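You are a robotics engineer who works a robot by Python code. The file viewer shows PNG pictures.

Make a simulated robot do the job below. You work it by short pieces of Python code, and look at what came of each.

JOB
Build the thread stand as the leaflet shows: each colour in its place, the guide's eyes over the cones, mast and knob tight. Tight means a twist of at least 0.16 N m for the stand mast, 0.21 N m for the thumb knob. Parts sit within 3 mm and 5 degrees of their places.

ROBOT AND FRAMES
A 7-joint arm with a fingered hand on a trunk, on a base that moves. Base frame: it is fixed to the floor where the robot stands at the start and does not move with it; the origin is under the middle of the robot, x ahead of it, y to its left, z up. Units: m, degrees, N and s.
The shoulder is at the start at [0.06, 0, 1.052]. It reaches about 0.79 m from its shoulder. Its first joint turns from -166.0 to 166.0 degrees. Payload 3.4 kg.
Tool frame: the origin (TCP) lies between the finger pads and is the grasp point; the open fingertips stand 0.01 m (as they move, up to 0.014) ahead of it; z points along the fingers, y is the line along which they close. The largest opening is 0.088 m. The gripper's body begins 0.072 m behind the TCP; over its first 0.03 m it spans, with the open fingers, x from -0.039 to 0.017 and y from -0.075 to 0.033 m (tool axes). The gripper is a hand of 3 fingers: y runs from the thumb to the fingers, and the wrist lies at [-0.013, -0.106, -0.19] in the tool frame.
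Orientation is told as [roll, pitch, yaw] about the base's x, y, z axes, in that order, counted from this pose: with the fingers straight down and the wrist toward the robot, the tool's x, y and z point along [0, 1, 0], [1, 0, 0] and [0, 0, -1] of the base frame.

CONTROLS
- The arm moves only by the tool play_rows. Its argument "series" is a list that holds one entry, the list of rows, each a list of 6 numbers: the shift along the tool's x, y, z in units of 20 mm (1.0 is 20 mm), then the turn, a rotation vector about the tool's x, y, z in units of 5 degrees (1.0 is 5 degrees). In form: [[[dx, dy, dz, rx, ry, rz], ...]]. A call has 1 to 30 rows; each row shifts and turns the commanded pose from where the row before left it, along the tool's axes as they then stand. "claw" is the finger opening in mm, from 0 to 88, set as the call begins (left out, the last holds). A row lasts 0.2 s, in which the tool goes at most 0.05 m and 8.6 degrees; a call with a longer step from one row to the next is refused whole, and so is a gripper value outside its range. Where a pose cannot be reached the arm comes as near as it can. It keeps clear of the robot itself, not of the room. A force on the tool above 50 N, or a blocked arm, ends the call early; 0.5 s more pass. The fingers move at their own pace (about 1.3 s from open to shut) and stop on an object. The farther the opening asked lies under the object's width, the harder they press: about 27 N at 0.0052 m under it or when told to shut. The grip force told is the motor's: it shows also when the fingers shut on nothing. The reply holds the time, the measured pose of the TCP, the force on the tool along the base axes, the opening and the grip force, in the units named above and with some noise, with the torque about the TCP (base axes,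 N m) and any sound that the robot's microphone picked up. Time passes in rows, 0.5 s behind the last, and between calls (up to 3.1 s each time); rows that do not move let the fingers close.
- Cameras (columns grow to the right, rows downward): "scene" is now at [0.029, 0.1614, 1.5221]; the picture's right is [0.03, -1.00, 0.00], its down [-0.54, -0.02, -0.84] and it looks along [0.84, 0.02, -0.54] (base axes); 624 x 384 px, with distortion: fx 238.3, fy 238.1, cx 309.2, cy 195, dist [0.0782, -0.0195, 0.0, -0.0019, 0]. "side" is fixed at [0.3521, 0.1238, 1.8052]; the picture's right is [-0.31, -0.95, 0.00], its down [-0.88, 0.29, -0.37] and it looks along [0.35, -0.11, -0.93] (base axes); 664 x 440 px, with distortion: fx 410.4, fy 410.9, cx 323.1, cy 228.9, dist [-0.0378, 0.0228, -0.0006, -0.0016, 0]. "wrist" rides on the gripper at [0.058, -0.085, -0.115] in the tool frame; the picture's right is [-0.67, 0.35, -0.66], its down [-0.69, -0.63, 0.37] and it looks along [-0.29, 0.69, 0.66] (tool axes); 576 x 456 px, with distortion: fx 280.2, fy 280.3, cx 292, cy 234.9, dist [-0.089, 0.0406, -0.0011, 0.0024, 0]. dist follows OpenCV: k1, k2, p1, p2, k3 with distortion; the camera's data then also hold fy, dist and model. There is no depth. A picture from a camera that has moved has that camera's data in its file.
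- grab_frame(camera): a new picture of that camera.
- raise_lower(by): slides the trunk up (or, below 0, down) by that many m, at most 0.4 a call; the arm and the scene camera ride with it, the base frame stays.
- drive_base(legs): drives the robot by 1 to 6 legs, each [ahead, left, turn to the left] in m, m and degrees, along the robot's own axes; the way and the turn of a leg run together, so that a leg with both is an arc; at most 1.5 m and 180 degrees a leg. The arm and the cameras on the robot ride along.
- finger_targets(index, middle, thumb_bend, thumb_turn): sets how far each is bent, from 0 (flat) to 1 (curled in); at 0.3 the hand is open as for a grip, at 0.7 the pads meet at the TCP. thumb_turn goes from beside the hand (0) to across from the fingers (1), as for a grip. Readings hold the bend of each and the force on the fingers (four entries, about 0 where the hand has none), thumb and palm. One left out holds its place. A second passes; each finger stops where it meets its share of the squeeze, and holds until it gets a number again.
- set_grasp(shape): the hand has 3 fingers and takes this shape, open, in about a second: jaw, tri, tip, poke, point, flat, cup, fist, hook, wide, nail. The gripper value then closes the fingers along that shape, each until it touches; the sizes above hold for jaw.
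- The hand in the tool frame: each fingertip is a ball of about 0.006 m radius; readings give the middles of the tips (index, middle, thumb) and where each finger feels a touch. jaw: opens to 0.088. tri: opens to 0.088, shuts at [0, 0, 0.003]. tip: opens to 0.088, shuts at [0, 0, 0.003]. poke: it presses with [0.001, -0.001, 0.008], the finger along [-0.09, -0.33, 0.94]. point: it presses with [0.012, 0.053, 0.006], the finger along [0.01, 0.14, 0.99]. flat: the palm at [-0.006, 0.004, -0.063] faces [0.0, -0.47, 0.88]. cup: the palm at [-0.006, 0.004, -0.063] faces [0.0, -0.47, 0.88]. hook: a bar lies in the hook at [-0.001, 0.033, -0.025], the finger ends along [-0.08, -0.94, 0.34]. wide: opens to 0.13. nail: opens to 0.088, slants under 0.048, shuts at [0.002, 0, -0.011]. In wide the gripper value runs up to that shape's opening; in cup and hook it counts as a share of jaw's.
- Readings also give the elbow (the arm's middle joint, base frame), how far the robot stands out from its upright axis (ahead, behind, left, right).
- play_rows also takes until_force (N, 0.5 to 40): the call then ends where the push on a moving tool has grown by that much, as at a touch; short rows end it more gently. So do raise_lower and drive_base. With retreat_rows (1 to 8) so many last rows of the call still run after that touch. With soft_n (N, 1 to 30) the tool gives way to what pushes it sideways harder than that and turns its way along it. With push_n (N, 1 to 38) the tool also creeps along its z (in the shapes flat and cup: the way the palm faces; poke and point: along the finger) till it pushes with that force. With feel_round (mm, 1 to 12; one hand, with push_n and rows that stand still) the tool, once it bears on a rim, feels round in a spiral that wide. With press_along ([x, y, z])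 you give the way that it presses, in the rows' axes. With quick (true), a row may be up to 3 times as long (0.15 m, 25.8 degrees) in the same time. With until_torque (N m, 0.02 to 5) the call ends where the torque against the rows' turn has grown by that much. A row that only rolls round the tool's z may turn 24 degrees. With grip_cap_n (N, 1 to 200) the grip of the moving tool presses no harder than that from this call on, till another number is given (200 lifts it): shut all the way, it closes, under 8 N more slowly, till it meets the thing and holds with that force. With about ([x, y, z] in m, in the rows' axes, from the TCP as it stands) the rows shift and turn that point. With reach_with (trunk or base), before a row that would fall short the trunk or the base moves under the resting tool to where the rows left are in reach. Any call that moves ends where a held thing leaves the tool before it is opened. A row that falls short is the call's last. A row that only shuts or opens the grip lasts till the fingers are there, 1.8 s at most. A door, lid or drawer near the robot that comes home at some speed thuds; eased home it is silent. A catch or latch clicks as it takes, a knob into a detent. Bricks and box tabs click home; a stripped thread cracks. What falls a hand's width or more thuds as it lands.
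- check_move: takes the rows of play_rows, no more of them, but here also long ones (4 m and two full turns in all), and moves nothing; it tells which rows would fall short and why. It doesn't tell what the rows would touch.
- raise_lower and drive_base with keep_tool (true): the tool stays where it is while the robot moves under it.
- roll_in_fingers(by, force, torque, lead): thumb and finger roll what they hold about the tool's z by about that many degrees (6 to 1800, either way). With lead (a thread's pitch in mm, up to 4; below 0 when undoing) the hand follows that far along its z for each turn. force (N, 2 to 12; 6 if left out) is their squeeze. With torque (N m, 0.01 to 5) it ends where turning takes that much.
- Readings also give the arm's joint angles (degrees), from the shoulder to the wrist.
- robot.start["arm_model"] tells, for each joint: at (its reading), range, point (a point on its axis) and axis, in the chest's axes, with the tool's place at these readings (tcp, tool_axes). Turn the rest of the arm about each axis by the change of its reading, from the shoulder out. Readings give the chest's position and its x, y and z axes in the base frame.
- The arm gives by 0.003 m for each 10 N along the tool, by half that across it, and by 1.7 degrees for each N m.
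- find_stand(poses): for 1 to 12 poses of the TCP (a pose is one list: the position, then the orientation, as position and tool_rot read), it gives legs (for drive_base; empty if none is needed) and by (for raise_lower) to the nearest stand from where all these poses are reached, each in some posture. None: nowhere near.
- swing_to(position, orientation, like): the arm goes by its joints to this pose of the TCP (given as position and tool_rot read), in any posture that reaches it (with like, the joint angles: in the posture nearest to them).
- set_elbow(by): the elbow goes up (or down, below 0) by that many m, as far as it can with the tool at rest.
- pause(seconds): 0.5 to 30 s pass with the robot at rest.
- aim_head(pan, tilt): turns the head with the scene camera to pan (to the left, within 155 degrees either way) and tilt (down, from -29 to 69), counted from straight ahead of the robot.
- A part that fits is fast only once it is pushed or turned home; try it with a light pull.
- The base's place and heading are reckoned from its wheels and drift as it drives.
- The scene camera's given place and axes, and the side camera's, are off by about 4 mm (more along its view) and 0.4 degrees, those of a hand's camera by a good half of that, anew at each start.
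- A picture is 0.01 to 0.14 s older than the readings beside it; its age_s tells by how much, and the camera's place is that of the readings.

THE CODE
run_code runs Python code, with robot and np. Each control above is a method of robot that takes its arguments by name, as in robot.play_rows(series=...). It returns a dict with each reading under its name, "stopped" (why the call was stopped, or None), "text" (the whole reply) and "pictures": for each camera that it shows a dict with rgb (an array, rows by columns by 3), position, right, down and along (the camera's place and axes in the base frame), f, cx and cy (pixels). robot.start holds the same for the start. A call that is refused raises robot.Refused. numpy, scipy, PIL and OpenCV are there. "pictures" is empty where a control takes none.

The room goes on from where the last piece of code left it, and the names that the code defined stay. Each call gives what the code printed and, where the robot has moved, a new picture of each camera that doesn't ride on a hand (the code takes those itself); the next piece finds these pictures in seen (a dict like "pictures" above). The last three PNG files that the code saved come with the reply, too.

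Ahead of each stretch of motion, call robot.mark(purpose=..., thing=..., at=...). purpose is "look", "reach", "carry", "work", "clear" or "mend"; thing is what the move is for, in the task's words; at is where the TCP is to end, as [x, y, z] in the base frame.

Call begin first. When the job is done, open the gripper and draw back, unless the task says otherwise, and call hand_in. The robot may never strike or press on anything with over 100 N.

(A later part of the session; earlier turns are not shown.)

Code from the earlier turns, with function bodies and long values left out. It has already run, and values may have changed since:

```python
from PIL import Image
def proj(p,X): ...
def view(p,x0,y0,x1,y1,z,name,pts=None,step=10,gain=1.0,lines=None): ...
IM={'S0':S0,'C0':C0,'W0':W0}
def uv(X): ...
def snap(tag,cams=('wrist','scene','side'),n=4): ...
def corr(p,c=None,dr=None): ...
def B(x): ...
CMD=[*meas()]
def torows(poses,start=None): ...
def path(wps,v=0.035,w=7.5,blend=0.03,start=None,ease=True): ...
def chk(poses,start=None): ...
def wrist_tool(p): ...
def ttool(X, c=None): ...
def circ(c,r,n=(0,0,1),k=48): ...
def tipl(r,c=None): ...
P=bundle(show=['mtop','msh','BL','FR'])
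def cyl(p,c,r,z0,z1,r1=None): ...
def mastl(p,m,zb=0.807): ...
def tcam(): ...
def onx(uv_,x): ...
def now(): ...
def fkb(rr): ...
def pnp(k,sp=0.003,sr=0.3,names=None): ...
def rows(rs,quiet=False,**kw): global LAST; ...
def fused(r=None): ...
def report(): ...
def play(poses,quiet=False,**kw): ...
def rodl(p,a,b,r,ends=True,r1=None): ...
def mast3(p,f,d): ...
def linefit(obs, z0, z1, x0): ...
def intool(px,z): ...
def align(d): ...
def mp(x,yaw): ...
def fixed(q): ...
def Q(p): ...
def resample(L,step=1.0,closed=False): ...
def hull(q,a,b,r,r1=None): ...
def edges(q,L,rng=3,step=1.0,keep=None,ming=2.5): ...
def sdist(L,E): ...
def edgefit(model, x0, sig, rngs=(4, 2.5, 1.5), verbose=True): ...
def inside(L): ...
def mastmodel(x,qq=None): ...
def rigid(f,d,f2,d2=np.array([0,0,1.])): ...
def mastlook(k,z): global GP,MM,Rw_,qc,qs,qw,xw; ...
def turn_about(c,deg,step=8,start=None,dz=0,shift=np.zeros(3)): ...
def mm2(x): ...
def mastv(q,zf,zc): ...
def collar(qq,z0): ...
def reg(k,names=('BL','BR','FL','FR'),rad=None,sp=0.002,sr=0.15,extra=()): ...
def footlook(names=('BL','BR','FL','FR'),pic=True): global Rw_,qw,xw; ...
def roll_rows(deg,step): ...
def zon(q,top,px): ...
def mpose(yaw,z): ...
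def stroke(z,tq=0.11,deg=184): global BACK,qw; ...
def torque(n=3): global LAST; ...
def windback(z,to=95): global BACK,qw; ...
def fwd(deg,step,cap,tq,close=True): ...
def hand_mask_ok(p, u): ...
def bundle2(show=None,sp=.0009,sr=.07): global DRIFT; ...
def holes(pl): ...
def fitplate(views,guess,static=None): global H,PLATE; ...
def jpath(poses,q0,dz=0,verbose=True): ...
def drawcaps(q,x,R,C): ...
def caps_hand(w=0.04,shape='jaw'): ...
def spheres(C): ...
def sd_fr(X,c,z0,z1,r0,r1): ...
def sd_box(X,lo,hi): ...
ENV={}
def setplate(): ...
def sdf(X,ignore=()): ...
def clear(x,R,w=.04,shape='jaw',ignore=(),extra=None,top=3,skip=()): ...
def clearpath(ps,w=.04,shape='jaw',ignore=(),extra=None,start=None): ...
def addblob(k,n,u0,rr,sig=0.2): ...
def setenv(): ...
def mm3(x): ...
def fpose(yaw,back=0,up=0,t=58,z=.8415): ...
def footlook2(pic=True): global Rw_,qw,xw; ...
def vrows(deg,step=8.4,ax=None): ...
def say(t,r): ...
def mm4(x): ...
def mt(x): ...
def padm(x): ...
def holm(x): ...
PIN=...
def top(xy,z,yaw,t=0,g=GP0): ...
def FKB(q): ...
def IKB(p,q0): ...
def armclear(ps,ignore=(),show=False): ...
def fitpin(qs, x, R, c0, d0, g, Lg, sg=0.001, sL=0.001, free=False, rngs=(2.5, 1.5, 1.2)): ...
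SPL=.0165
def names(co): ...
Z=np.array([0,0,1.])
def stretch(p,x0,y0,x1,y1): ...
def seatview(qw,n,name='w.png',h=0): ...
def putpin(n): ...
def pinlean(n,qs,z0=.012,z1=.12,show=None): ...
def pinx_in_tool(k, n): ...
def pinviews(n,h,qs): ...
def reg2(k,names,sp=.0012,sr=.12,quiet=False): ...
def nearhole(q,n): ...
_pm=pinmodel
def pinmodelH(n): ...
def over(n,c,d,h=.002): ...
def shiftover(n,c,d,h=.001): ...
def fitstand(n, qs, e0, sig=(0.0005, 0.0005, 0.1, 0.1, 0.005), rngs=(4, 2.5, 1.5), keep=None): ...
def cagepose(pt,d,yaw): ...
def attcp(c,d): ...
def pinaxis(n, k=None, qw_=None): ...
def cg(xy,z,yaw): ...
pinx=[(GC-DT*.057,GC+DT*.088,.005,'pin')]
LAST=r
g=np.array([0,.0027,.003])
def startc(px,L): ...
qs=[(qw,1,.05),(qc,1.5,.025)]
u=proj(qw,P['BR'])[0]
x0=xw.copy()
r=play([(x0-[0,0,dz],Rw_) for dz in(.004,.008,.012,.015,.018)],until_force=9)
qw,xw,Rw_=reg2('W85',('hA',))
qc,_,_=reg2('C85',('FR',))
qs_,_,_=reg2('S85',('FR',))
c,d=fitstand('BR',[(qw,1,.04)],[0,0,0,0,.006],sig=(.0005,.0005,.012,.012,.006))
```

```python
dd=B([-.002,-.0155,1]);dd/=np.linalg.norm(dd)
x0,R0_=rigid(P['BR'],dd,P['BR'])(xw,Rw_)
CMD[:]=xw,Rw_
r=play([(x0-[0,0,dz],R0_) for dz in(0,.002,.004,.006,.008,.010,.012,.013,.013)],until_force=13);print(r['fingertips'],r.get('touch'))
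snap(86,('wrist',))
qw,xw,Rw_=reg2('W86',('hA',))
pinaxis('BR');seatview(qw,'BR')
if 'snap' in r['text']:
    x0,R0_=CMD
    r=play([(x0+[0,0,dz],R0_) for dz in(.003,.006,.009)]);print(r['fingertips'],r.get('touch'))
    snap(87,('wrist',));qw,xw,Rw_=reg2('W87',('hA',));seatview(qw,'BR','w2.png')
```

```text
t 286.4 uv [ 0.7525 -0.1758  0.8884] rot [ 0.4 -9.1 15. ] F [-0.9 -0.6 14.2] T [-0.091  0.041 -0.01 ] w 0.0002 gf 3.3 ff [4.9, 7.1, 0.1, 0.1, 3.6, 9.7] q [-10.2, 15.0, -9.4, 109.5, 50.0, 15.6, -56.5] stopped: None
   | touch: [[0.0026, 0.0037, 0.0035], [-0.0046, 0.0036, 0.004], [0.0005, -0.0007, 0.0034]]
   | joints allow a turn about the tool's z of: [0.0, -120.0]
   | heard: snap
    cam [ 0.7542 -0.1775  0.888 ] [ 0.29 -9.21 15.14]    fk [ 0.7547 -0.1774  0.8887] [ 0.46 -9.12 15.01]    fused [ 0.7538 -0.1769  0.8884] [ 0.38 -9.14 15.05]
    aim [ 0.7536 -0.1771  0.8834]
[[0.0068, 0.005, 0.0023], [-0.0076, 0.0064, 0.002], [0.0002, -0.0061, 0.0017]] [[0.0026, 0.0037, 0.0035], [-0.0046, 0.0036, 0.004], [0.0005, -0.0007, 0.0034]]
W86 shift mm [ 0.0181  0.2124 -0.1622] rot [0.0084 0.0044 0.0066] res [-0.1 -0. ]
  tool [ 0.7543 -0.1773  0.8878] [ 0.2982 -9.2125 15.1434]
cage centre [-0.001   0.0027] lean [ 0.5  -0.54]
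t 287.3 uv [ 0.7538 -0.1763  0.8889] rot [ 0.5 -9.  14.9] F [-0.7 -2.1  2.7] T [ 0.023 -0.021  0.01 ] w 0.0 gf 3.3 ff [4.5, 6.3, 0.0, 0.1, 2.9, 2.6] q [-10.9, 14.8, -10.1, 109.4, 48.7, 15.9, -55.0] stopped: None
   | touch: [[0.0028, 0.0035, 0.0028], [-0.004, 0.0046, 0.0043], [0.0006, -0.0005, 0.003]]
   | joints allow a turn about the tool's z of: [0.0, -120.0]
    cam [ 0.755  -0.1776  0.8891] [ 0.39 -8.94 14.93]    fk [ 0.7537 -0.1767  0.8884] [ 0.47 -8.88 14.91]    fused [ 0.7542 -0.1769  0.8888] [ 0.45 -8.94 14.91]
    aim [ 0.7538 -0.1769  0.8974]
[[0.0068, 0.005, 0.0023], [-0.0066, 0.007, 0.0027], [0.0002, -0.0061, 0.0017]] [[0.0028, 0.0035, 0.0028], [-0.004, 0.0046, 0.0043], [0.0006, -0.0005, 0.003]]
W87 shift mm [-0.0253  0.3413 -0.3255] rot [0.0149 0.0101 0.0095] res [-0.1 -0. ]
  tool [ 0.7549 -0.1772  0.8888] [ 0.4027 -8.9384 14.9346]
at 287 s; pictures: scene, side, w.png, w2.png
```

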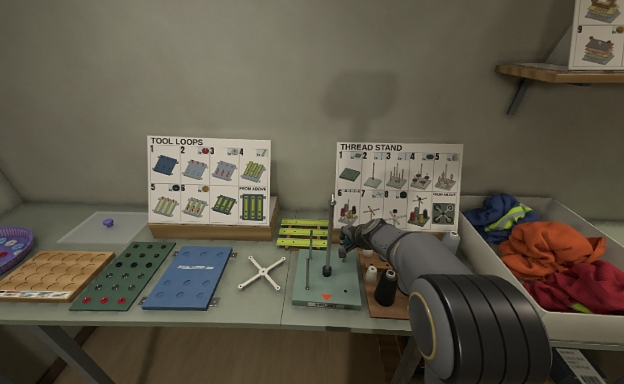

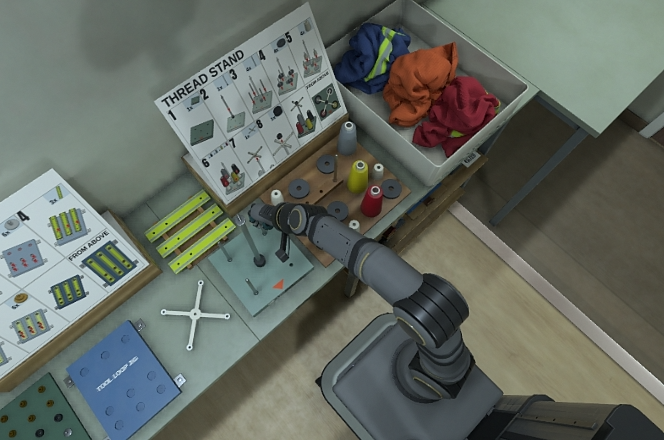

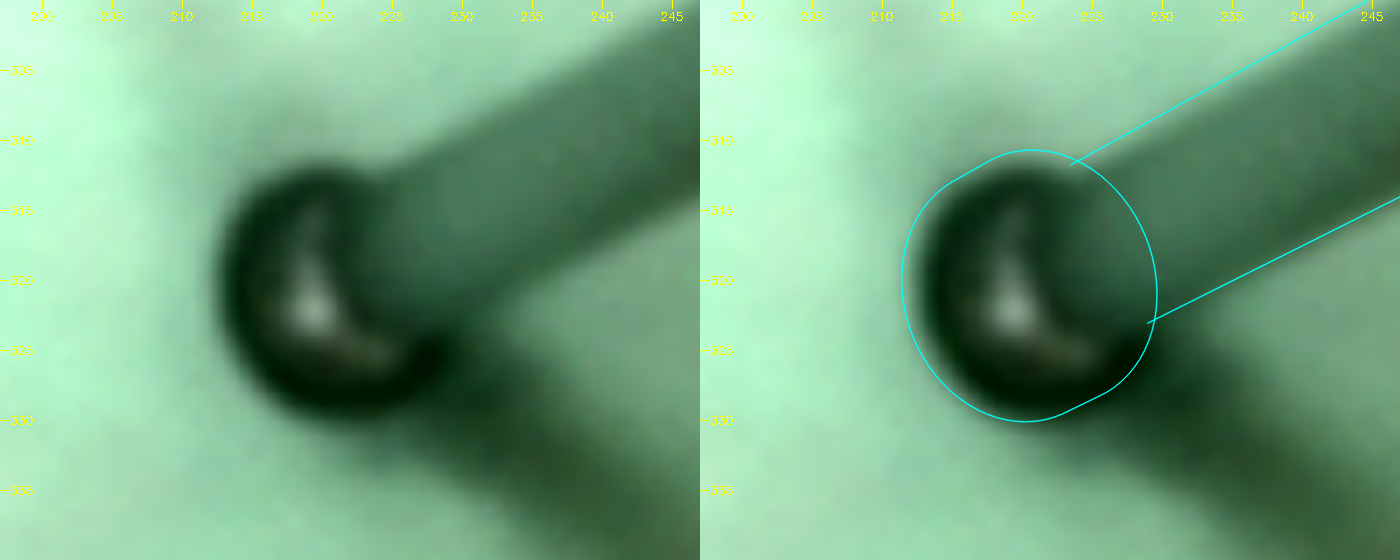

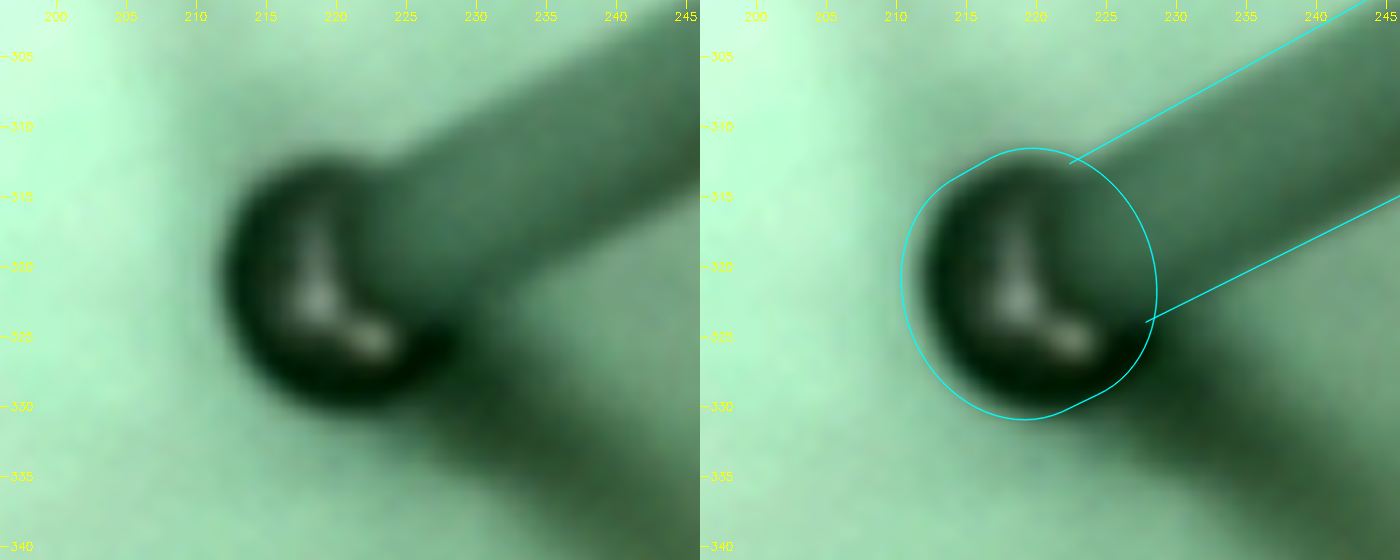

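```python
x0,R0_=CMD
r=play([(x0+[0,0,dz],R0_) for dz in(.004,.007)]);print(r['fingertips'],r.get('touch'))
snap(88,('wrist',));qw,xw,Rw_=reg2('W88',('hA',));seatview(qw,'BR','w2.png')
putpin('BR')
x0,R0_=xw,Rw_;CMD[:]=xw,Rw_
for yp,yf in((-20,-15),(-10,0),(10,15),(15,25)):
    wps=[(x0+[0,0,.082],R0_),cg([.752,-.25],.99,15+(yp-15)*.3),cg(PIN['p4']+[0,.012],.99,yp),cg(PIN['p4'],.965,yp),cg(PIN['p4'],.897,yp)]
    ps=path(wps,v=.032,blend=.025);print(yp,yf,len(ps));clearpath(ps,w=.03);armclear(ps)
    wps+=[cg(PIN['p4'],.95,yp),cg([.735,-.29],.965,yf),cg([.70,-.215],.965,yf),cg(uv(P['FR']),.94,yf),cg(uv(P['FR']),.885,yf)]
    ps=path(wps,v=.032,blend=.025);armclear(ps)
```

```text
t 288.2 uv [ 0.7536 -0.176   0.8957] rot [ 0.5 -8.8 15. ] F [-0.8  0.5 -4.9] T [-0.019  0.031  0.01 ] w 0.0 gf 3.1 ff [3.6, 4.2, 0.1, 0.0, 2.4, 0.0] q [-11.9, 14.3, -11.3, 108.9, 46.6, 16.9, -52.8] stopped: None
   | touch: [[0.0034, 0.0055, 0.0036], [-0.0028, 0.0057, 0.0034], [0.0, -0.0014, 0.0032]]
   | joints allow a turn about the tool's z of: [0.0, -120.0]
    cam [ 0.7564 -0.1768  0.8939] [ 0.29 -8.8  15.16]    fk [ 0.7543 -0.177   0.8938] [ 0.47 -8.75 14.98]    fused [ 0.7548 -0.1766  0.8944] [ 0.42 -8.78 15.04]
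    aim [ 0.7542 -0.1769  0.8958]
[[0.0068, 0.005, 0.0023], [-0.006, 0.0083, 0.0043], [0.0002, -0.0061, 0.0017]] [[0.0034, 0.0055, 0.0036], [-0.0028, 0.0057, 0.0034], [0.0, -0.0014, 0.0032]]
W88 shift mm [-0.5626 -0.4301 -0.3022] rot [-0.0044  0.0228 -0.0242] res [-0.   0.2]
  tool [ 0.7558 -0.1772  0.8935] [ 0.2881 -8.7786 15.136 ]
-20 -15 14
clearance [(2.1, 'p4', 'palm', 13), (6.0, 'pinBR', 'palm', 0), (26.6, 'yellow', 'thumb', 13), (46.8, 'mast', 'palm', 0), (51.5, 'collar', 'cam', 2)]
forearm [(108, 'red', 13), (122, 'black', 13), (129, 'p4', 13)] j6 12.0 28.0 end [ 21.  16.  -0. 105.  -3.  12.   2.] maxstep 10.0
forearm [(138, 'collar', 26), (139, 'mast', 26), (140, 'pinFL', 26)] j6 15.0 32.0 end [-19.  -5.   1. 134. -68.  28.  90.] maxstep 11.0
-10 0 14
clearance [(2.1, 'p4', 'palm', 13), (6.0, 'pinBR', 'palm', 0), (20.0, 'yellow', 'thumb', 13), (46.8, 'mast', 'palm', 0), (51.8, 'collar', 'cam', 2)]
forearm [(104, 'red', 13), (127, 'yellow', 13), (129, 'p4', 13)] j6 16.0 29.0 end [ 26.  17.   2. 104.  33.  16. -43.] maxstep 10.0
forearm [(148, 'collar', 26), (149, 'mast', 26), (155, 'black', 26)] j6 12.0 29.0 end [ -9.  -7.   3. 136. -60.  12.  67.] maxstep 17.0
10 15 14
clearance [(2.2, 'p4', 'palm', 13), (6.0, 'pinBR', 'palm', 0), (7.0, 'yellow', 'thumb', 13), (46.8, 'mast', 'palm', 0), (50.4, 'red', 'thumb', 13)]
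forearm [(103, 'red', 13), (118, 'yellow', 13), (129, 'p4', 13)] j6 18.0 42.0 end [ 31.  22.   1.  98.  53.  33. -80.] maxstep 10.0
forearm [(138, 'black', 26), (155, 'collar', 26), (156, 'mast', 26)] j6 8.0 42.0 end [ -9.  -7.  -4. 136.  46.   8. -54.] maxstep 11.0
15 25 14
clearance [(2.2, 'p4', 'palm', 13), (4.0, 'yellow', 'thumb', 13), (6.0, 'pinBR', 'palm', 0), (46.8, 'mast', 'palm', 0), (50.7, 'red', 'thumb', 13)]
forearm [(103, 'red', 13), (117, 'yellow', 13), (129, 'p4', 13)] j6 18.0 46.0 end [ 32.  24.   0.  95.  54.  38. -84.] maxstep 10.0
forearm [(127, 'black', 26), (158, 'collar', 26), (159, 'mast', 26)] j6 18.0 46.0 end [ -1.  -5.  -1. 134.  66.  18. -84.] maxstep 13.0
at 288 s; pictures: scene, side, w2.png
```

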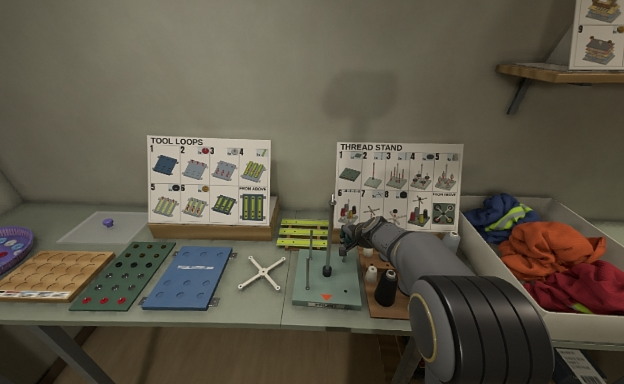

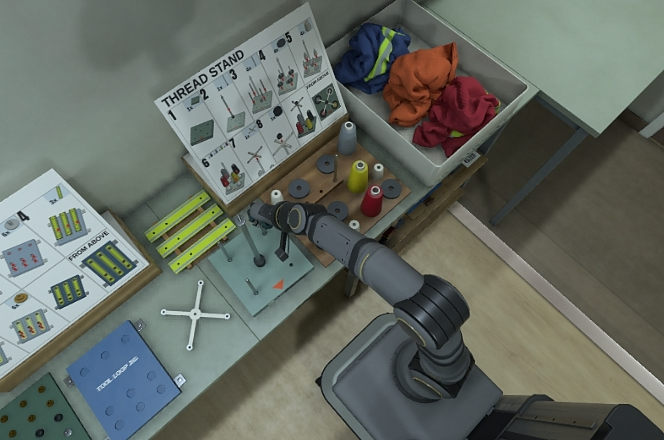

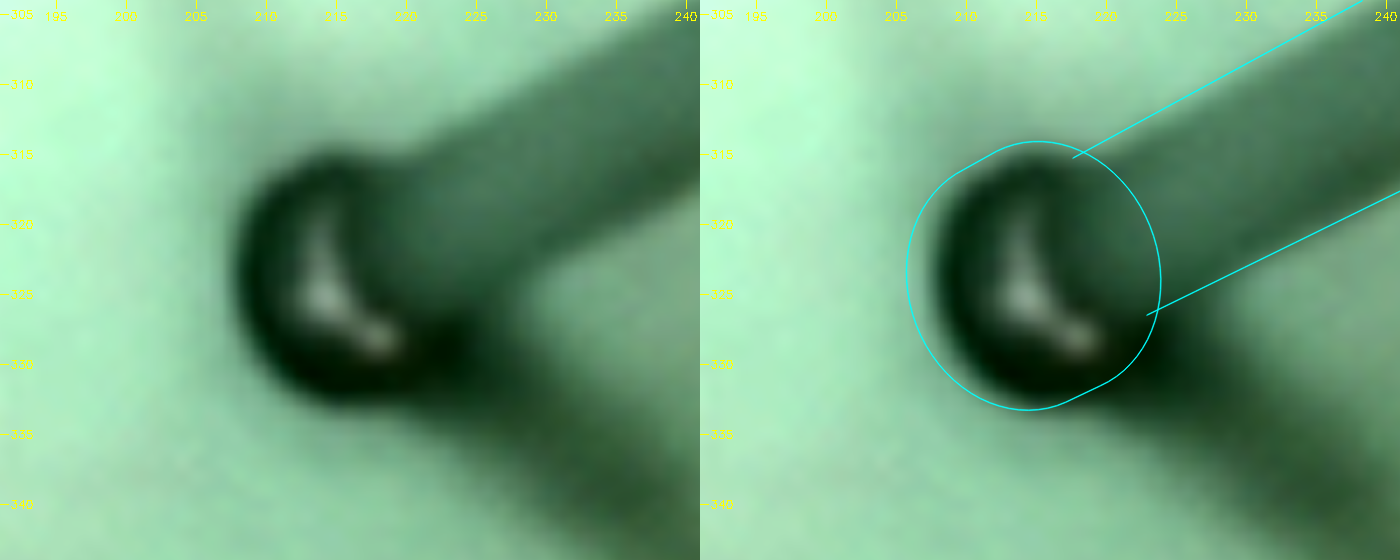

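```python
yp=-7
wps=[(x0+[0,0,.082],R0_),cg([.752,-.25],.99,9),cg(PIN['p4']+[0,.012],.99,yp),cg(PIN['p4'],.965,yp),cg(PIN['p4'],.897,yp)]
ps=path(wps,v=.03,blend=.025);clearpath(ps,w=.028);armclear(ps)
robot.mark(purpose='reach',thing='fourth spool pin',at=[float(a) for a in ps[-1][0]])
r=rows([[0]*6]+torows(ps),claw=26,grip_cap_n=3);print(r['fingertips'],uv(ps[-1][0]))
snap(89)
o=pinx_in_tool('W89','p4')
p=IM['W89'];q=corr(p)
view(p,150,200,370,380,5,'w.png',pts=proj(q,[P[n] for n in('hA','dA','dB')]),step=10,gain=1.5,lines=tipl(LAST)+rodl(p,B([*PIN['p4'],.826]),B([*PIN['p4'],.95]),.004))
qs_,_,_=reg2('S89',('FR',));qc,_,_=reg2('C89',('FR',))
e=pinlean('BR',[(qs_,1),(qc,1)],show='s.png')
```

```text
clearance [(2.1, 'p4', 'palm', 14), (5.4, 'pinBR', 'palm', 0), (18.0, 'yellow', 'thumb', 14), (46.8, 'mast', 'palm', 0), (52.1, 'collar', 'cam', 2)]
forearm [(103, 'red', 14), (125, 'yellow', 14), (129, 'p4', 14)] j6 18.0 31.0 end [ 27.  18.   1. 104.  40.  18. -52.] maxstep 9.0
t 293.4 uv [ 0.7423 -0.4143  0.8989] rot [-1.5 -8.9 -7. ] F [ 0.8 -0.4  0.4] T [-0.013 -0.005  0.02 ] w 0.0266 gf 0.0 ff [0.0, 0.0, 0.0, 0.0, 0.1, 0.0] q [8.5, 18.0, -19.5, 103.9, 52.9, 21.7, -61.3] stopped: None
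   | joints allow a turn about the tool's z of: [10.0, -100.0]
    cam [ 0.7432 -0.4153  0.8989] [-1.47 -8.83 -7.09]    fk [ 0.7425 -0.4148  0.8979] [-1.38 -8.86 -7.17]    fused [ 0.7427 -0.4148  0.8986] [-1.45 -8.86 -7.09]
[[0.0068, 0.0189, 0.0029], [-0.0066, 0.0192, 0.0033], [0.0002, -0.0185, 0.002]] [ 0.745  -0.4148  0.8986]
pin in tool [0.7 4.2 2.7] shift [-0.02 -0.12] [75, 50]
S89 shift mm [-0.1311 -0.0475 -0.0293] rot [-0.0074  0.0239 -0.0054] res [0. 0.]
  tool [ 0.3976 -0.047   1.6538] [ 34.548   24.5352 -64.731 ]
C89 shift mm [-0.0342 -0.076  -0.0123] rot [-0.0079  0.0046 -0.0063] res [0. 0.]
  tool [ 0.3338 -0.0676  1.3265] [ 47.5216  -8.6926 -18.6675]
BR lean deg [0.62 0.05] top off mm [1.4 0.1]
at 293 s; pictures: scene, side, w.png, s.png
```

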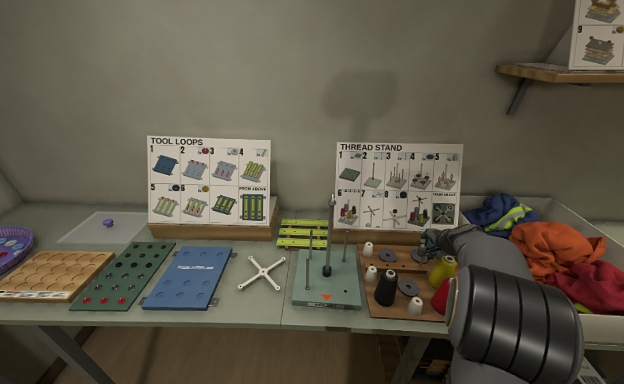

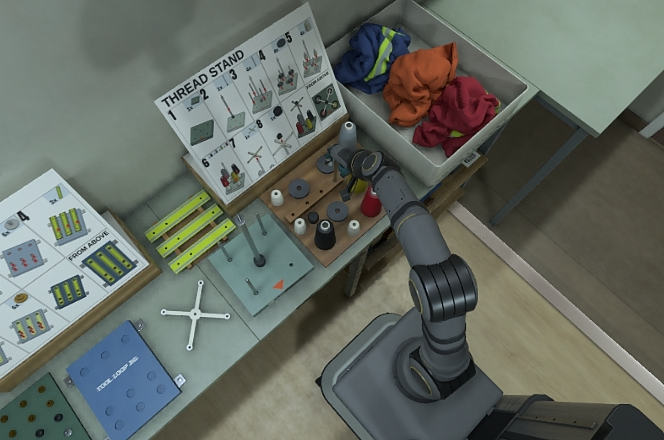

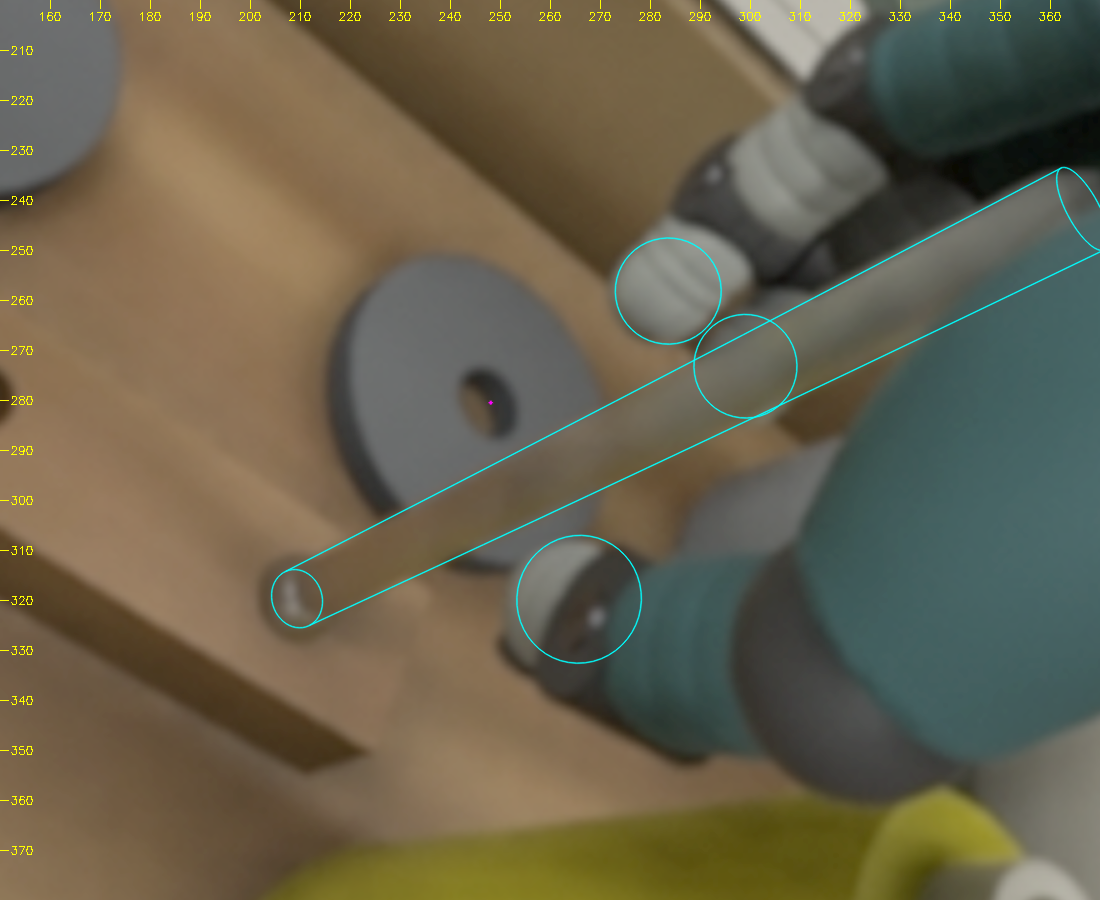

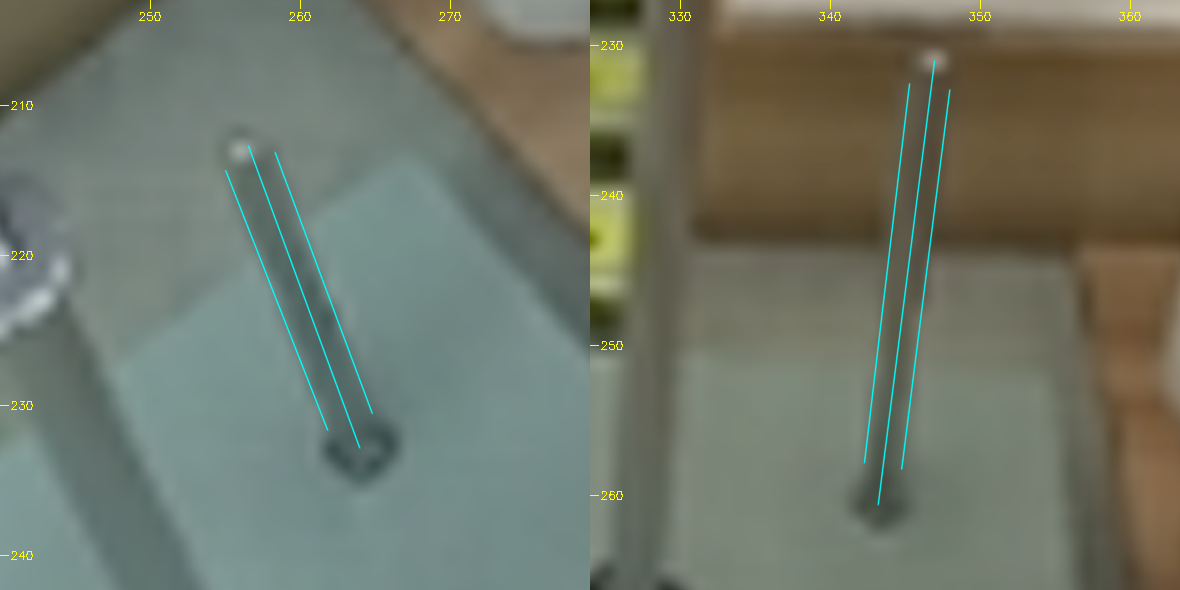

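```python
sh=CMD[1]@np.array([o[0]-.0003,o[1]-.002,0]);sh[2]=0
r=rows(torows([(CMD[0]+sh,CMD[1])])+[[0]*6]*8,claw=0,grip_cap_n=3);print(r['fingertips'],r.get('touch'))
snap(90,('wrist',))
p=IM['W90'];q=corr(p)
view(p,170,220,350,360,6,'w.png',step=10,gain=1.5,lines=tipl(LAST)+rodl(p,B([*PIN['p4'],.826]),B([*PIN['p4'],.95]),.004))
ENV.pop('p4',None)
x0,R0_=CMD;hb=uv(P['FR']);yf=-14
wps=[(x0+[0,0,.045],R0_),cg([.745,-.33],.955,-8),cg([.73,-.255],.96,-10),cg([.675,-.20],.955,-13),cg(hb,.935,yf),cg(hb,.921,yf)]
ps=path(wps,v=.024,blend=.018)
print(len(ps));clearpath(ps,w=.004,extra=pinx,ignore=('tray','table','rack','plate'));armclear(ps);chk(ps)
```

```text
t 295.4 uv [ 0.7435 -0.4141  0.901 ] rot [-1.5 -8.9 -7. ] F [-0.4 -0.1 -0.9] T [-0.003 -0.031 -0.01 ] w 0.0 gf 2.7 ff [2.8, 1.8, 0.0, 0.0, 3.0, 0.0] q [8.3, 18.2, -19.6, 103.5, 52.6, 21.7, -60.8] stopped: None
   | mean force: [-0.05, 0.08, 0.13]
   | touch: [[0.004, 0.0038, 0.0028], [-0.0031, 0.0016, 0.0016], [-0.0003, -0.0026, 0.0036]]
   | joints allow a turn about the tool's z of: [140.0, -100.0]
    cam [ 0.7448 -0.4145  0.9001] [-1.58 -8.92 -6.95]    fk [ 0.7445 -0.4146  0.8988] [-1.42 -8.95 -7.22]    fused [ 0.7443 -0.4144  0.9   ] [-1.5  -8.92 -7.06]
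[[0.007, 0.005, 0.0041], [-0.0062, 0.0019, 0.0039], [-0.0005, -0.008, 0.0009]] [[0.004, 0.0038, 0.0028], [-0.0031, 0.0016, 0.0016], [-0.0003, -0.0026, 0.0036]]
16
clearance [(18.8, 'hB', 'pin', 9), (19.5, 'yellow', 'thumb', 0), (28.6, 'dB', 'pin', 0), (44.6, 'mast', 'fing', 14), (50.1, 'knob', 'pin', 7)]
forearm [(136, 'collar', 15), (140, 'mast', 15), (164, 'pinFL', 15)] j6 21.0 31.0 end [-18.  -9.   1. 131. -55.  30.  75.] maxstep 12.0
16 every row is in reach
fingertips at the last pose, as now bent (base frame): [[0.662, 0.117, 0.919], [0.662, 0.101, 0.92], [0.651, 0.106, 0.92]]
at 295 s; pictures: scene, side, w.png
```

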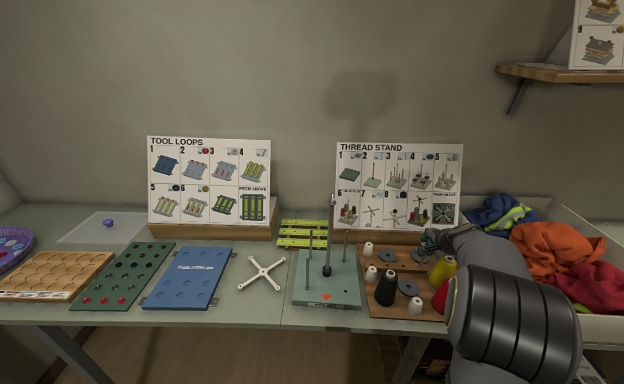

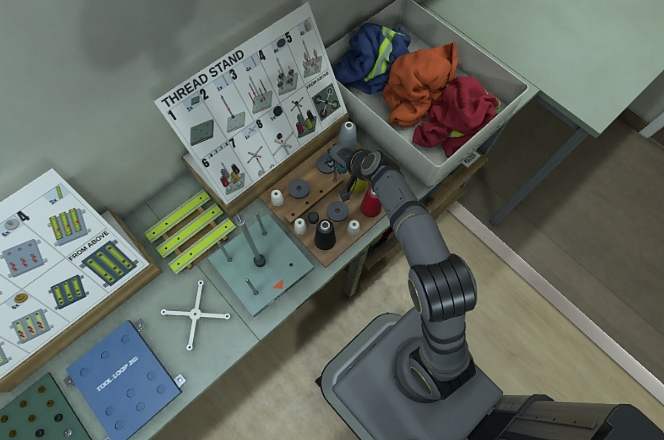

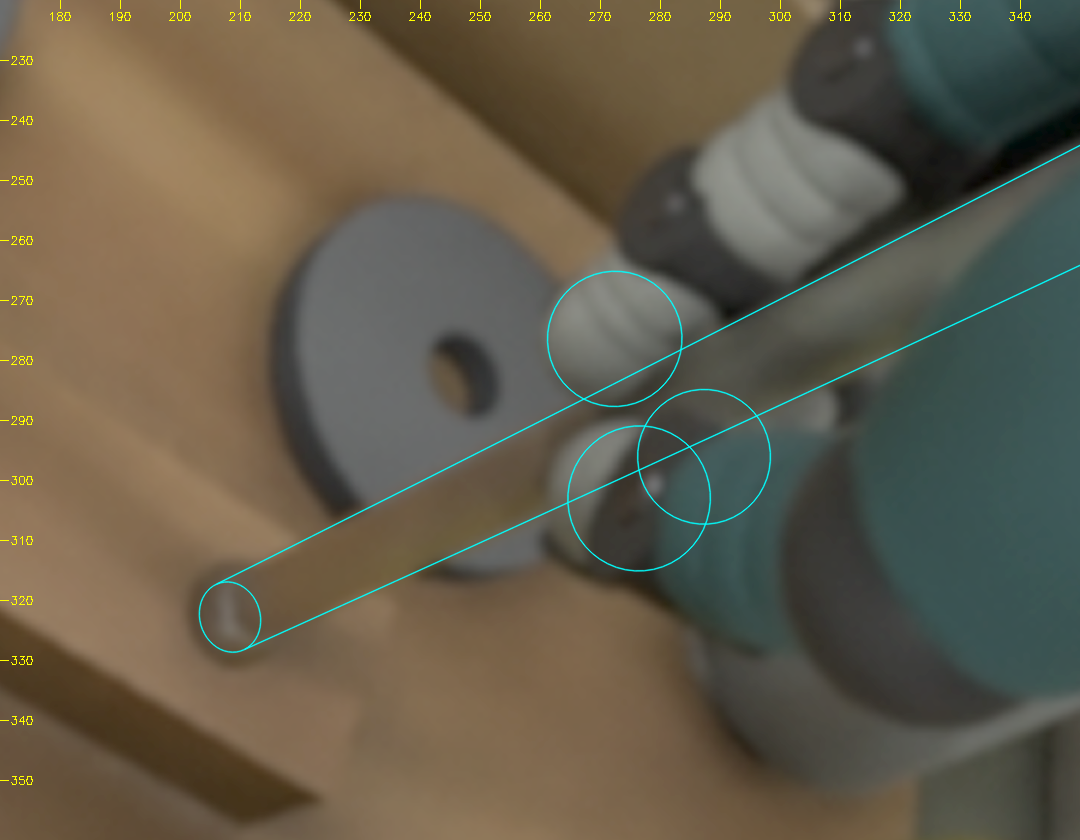

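```python
robot.mark(purpose='carry',thing='fourth spool pin',at=[float(a) for a in cg(hb,.895,yf)[0]])
x0,R0_=CMD
r=play([(x0+[0,0,.004],R0_),(x0+[0,0,.010],R0_)]);print(r['fingertips'],r.get('touch'))
snap(91,('wrist',))
r=robot.pause(seconds=2);LAST=r;print(r['fingertips'],r.get('touch'),r['finger forces'],r['mean force'],r['gripper_force'],r['gripper_width'])
snap(92,('wrist',))
a=view(IM['W91'],190,250,330,345,5,None,step=10,gain=1.5);b=view(IM['W92'],190,250,330,345,5,None,step=10,gain=1.5)
Image.fromarray(np.hstack([a,b])).save('w.png')
```

```text
t 296.4 uv [ 0.7453 -0.4137  0.9109] rot [-1.5 -8.9 -7. ] F [ 0.1  0.5 -1.3] T [-0.01   0.026  0.01 ] w 0.0 gf 3.3 ff [2.7, 2.0, 0.1, 0.0, 3.0, 0.1] q [6.9, 17.5, -21.2, 102.3, 49.5, 23.2, -57.5] stopped: None
   | touch: [[0.0038, 0.0033, 0.0035], [-0.0035, 0.0012, 0.0019], [0.0, -0.0024, 0.0032]]
   | joints allow a turn about the tool's z of: [140.0, -100.0]
    cam [ 0.7454 -0.4141  0.9097] [-1.51 -8.99 -7.06]    fk [ 0.7456 -0.4148  0.9105] [-1.52 -8.98 -7.05]    fused [ 0.7454 -0.4142  0.9104] [-1.51 -8.96 -7.04]
    aim [ 0.7443 -0.4144  0.91  ]
[[0.007, 0.005, 0.0041], [-0.0062, 0.0019, 0.0039], [-0.0005, -0.008, 0.0009]] [[0.0038, 0.0033, 0.0035], [-0.0035, 0.0012, 0.0019], [0.0, -0.0024, 0.0032]]
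[[0.007, 0.005, 0.0041], [-0.0062, 0.0019, 0.0039], [-0.0005, -0.008, 0.0009]] [[0.0047, 0.0026, 0.0028], [-0.0029, 0.0014, 0.0014], [-0.0001, -0.0026, 0.0027]] [2.8, 2.1, 0.1, 0.0, 3.0, 0.0] [-0.1, -0.07, -0.75] 2.9 0.0
at 298 s; pictures: scene, side, w.png
```

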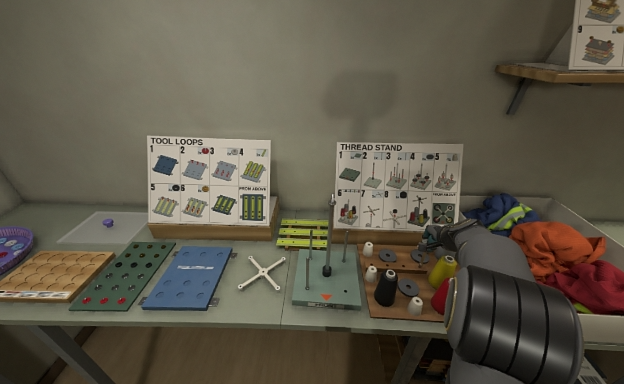

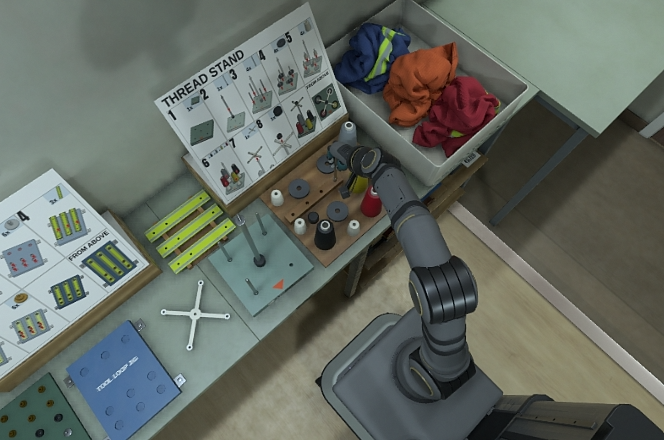

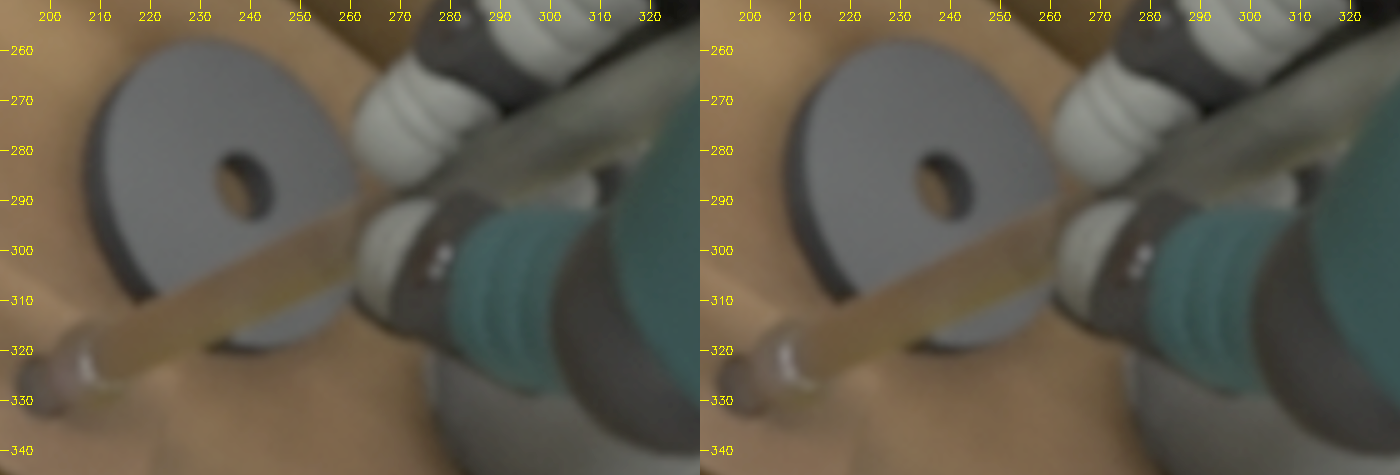

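```python
CMD[:]=fused();x0,R0_=CMD
wps=[(x0+[0,0,.04],R0_),cg([.745,-.33],.958,-8),cg([.73,-.255],.963,-10),cg([.675,-.20],.958,-13),cg(hb,.937,yf),cg(hb,.922,yf)]
ps=path(wps,v=.023,blend=.018)
r=play(ps);print(r['fingertips'],r.get('touch'))
snap(93)
q=corr(IM['W93'])
view(IM['W93'],0,0,576,456,2,'w2.png',step=50,gain=1.3,pts=proj(q,[P[n] for n in('FR','BR','FL','BL','hA','hB','hC')]))
q=corr(IM['C93']);u=proj(q,P['FR'])[0]
view(IM['C93'],u[0]-45,u[1]-50,u[0]+45,u[1]+30,10,'c.png',step=10,gain=1.3,pts=proj(q,[P[n] for n in('FR','BR','FL','BL','hA','hB')]))
q=corr(IM['S93']);u=proj(q,P['FR'])[0]
view(IM['S93'],u[0]-45,u[1]-40,u[0]+45,u[1]+40,10,'s.png',step=10,gain=1.3,pts=proj(q,[P[n] for n in('FR','BR','FL','BL','hA','hB')]))
```

```text
t 302.1 uv [ 0.6433 -0.1738  0.9245] rot [ -1.8  -9.1 -13.7] F [-0.3 -0.4  0.1] T [ 0.009 -0.004  0.03 ] w 0.0 gf 2.8 ff [2.8, 2.0, 0.0, 0.0, 2.8, 0.0] q [-39.2, -10.4, -19.0, 130.6, -59.4, 32.7, 77.0] stopped: None
   | touch: [[0.0046, 0.003, 0.0025], [-0.0033, 0.0016, 0.0021], [-0.0007, -0.0037, 0.0029]]
   | joints allow a turn about the tool's z of: [170.0, -20.0]
    cam [ 0.6443 -0.1737  0.9238] [ -1.8   -9.02 -13.49]    fk [ 0.6442 -0.1732  0.9233] [ -1.67  -9.11 -13.57]    fused [ 0.6439 -0.1736  0.9239] [ -1.76  -9.08 -13.59]
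    aim [ 0.6445 -0.172   0.9236]
[[0.007, 0.005, 0.0041], [-0.0062, 0.0019, 0.0039], [-0.0007, -0.0072, 0.0014]] [[0.0046, 0.003, 0.0025], [-0.0033, 0.0016, 0.0021], [-0.0007, -0.0037, 0.0029]]
at 302 s; pictures: scene, side, w2.png, c.png, s.png
```

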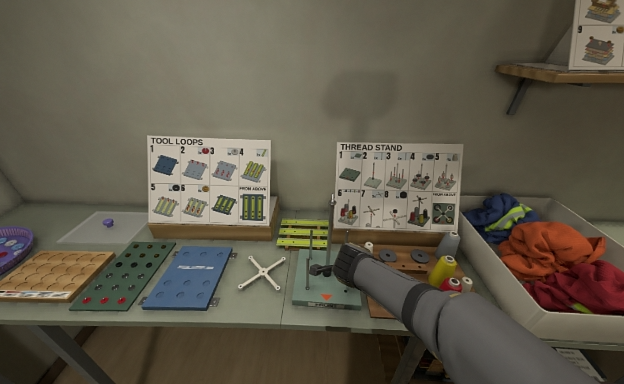

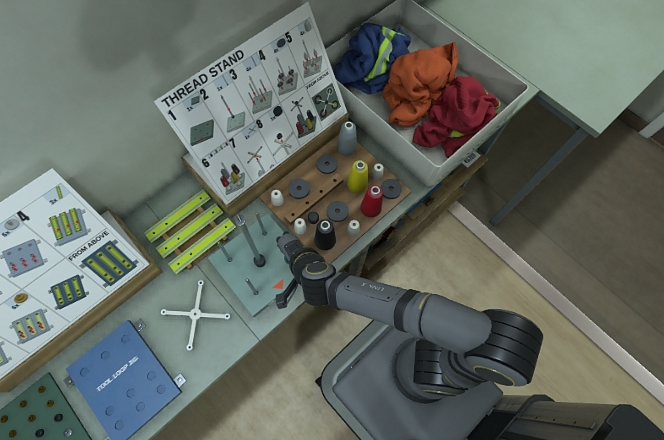

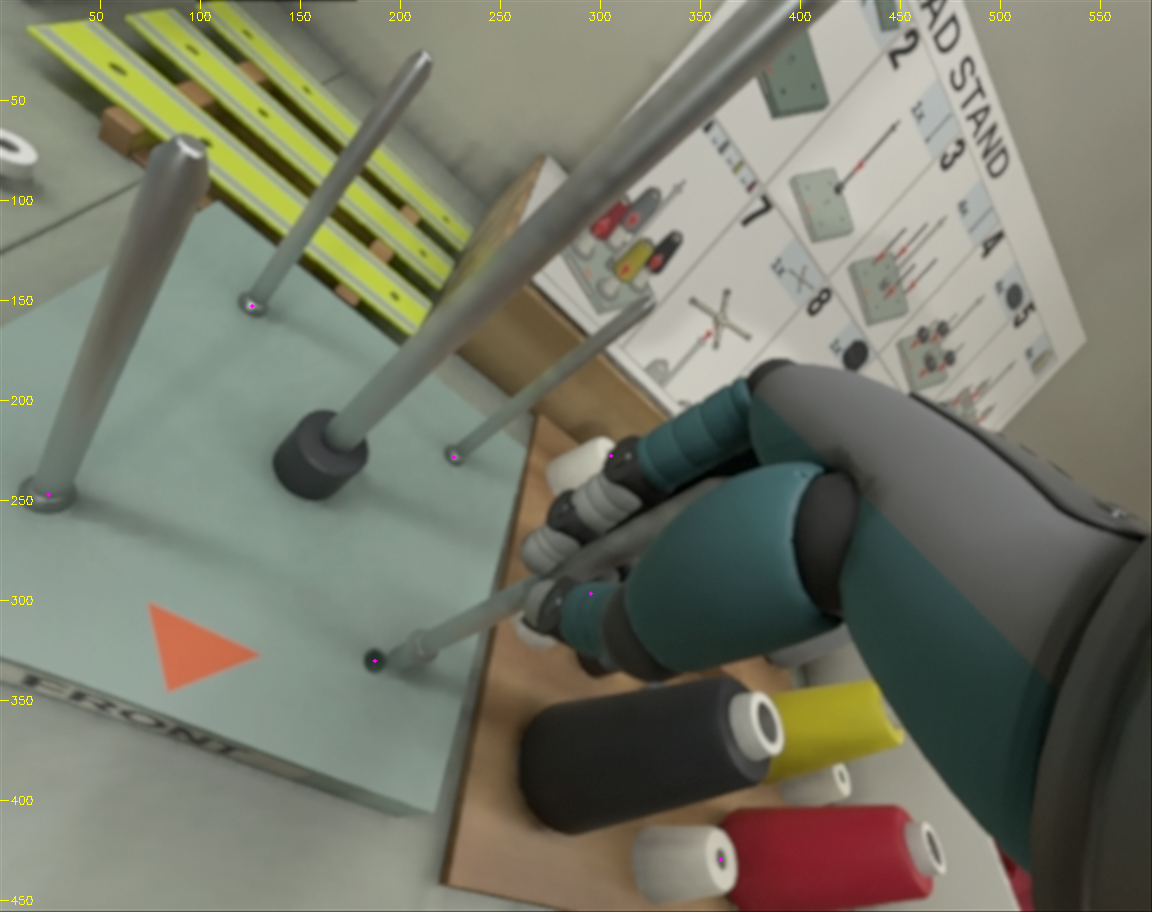

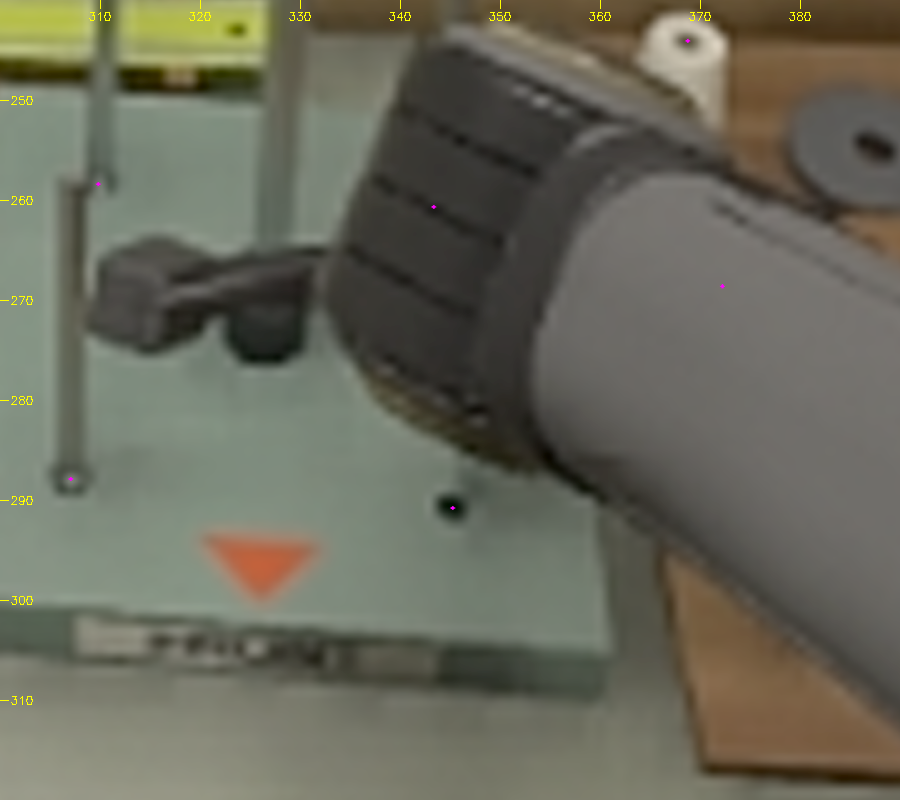

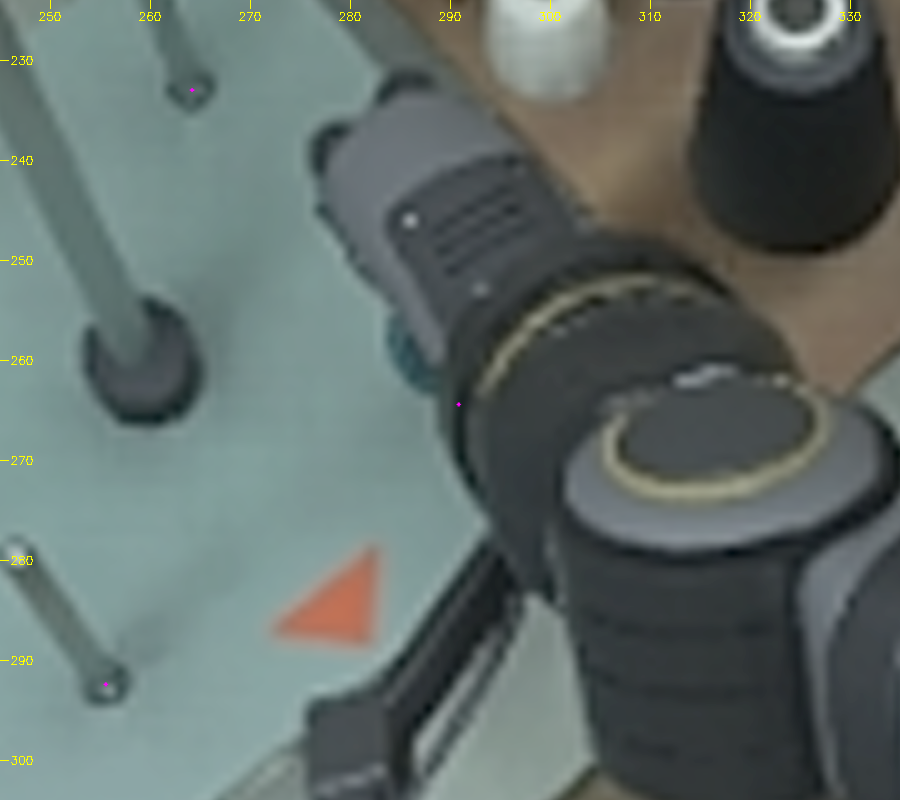

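```python
qw,xw,Rw_=reg2('W93',('FR','hC'));qc,_,_=reg2('C93',('FR',))
pinmodel=pinmodelH('FR')
g=np.array([.0005,.0012,.003]);G=xw+Rw_@g
c0,d0=startc((209,324),.0705)
qs=[(qw,1,.05)]
c,d,s=fitpin(qs,xw,Rw_,c0,d0,g,.0712,sg=.0005,sL=.0005,rngs=(3,2,1.5))
print('hole',uv(P['FR']))
pinviews('FR',(c,d),[qw,qc])
r=over('FR',c,d,.0038);print(r['fingertips'],r.get('touch'))
snap(94)
qw,xw,Rw_=reg2('W94',('hC',));qc,_,_=reg2('C94',())
c,d,s=fitpin([(qw,1,.05)],xw,Rw_,P['FR']+[0,0,.004+SPL],Z,g,.0712,sg=.0005,sL=.0005,rngs=(3,2,1.5))
u=proj(qw,P['FR'])[0]
view(stretch(qw,u[0]-15,u[1]-15,u[0]+30,u[1]+15),u[0]-15,u[1]-20,u[0]+35,u[1]+15,18,'w2.png',step=5,lines=[proj(qw,circ(P['FR'],.0045)),proj(qw,circ(c-d*SPL,.004))])
```

```text
W93 shift mm [-0.1693  0.5256 -0.1273] rot [ 0.0196  0.0058 -0.0093] res [-0.1 -0.   0.   0.1]
  tool [ 0.6441 -0.1731  0.9236] [ -1.7816  -9.0138 -13.4983]
C93 shift mm [-0.2453  0.3557 -0.23  ] rot [0.0416 0.0433 0.0226] res [-0.1  0.1]
  tool [ 0.3332 -0.0665  1.3261] [ 47.5408  -8.6635 -18.6402]
collar [ 0.647  -0.1758  0.8496] tip [ 0.6473 -0.1764  0.8331] lean(work) deg [-0.86  2.23] spigot 0.0165 Lg 0.0713 grip off [0.1 0.1 0. ]
   in tool: tip [ 0.0003 -0.0104  0.09  ] dir [-0.003 -0.133  0.991]
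hole [ 0.6472 -0.1727  0.825 ]
t 303.3 uv [ 0.6449 -0.1721  0.9184] rot [  0.3  -7.7 -14. ] F [ 0.4 -0.7 -0.6] T [-0.01   0.026  0.04 ] w 0.0 gf 3.3 ff [2.8, 2.0, 0.1, 0.1, 2.8, 0.1] q [-39.1, -9.8, -20.4, 130.5, -56.5, 30.5, 75.1] stopped: None
   | touch: [[0.0038, 0.0034, 0.003], [-0.0026, 0.002, 0.002], [0.0003, -0.0035, 0.0036]]
   | joints allow a turn about the tool's z of: [170.0, -20.0]
    cam [ 0.645  -0.1722  0.9184] [  0.21  -7.77 -13.88]    fk [ 0.6452 -0.1732  0.9177] [  0.24  -7.68 -13.97]    fused [ 0.645  -0.1725  0.9182] [  0.25  -7.71 -13.95]
    aim [ 0.6454 -0.1729  0.9194]
[[0.007, 0.005, 0.0041], [-0.0062, 0.0019, 0.0039], [-0.0007, -0.0072, 0.0014]] [[0.0038, 0.0034, 0.003], [-0.0026, 0.002, 0.002], [0.0003, -0.0035, 0.0036]]
W94 shift mm [ 0.2352 -0.0253  0.1059] rot [-0.0056 -0.0078  0.0106] res [ 0.  -0.1]
  tool [ 0.6453 -0.1722  0.9185] [  0.2055  -7.7778 -13.8674]
collar [ 0.6473 -0.1725  0.8445] tip [ 0.6474 -0.1726  0.828 ] lean(work) deg [-0.24  0.33] spigot 0.0165 Lg 0.0713 grip off [0.1 0.1 0. ]
   in tool: tip [-0.0001 -0.0101  0.09  ] dir [-0.008 -0.13   0.991]
at 303 s; pictures: scene, side, w.png, w2.png
```

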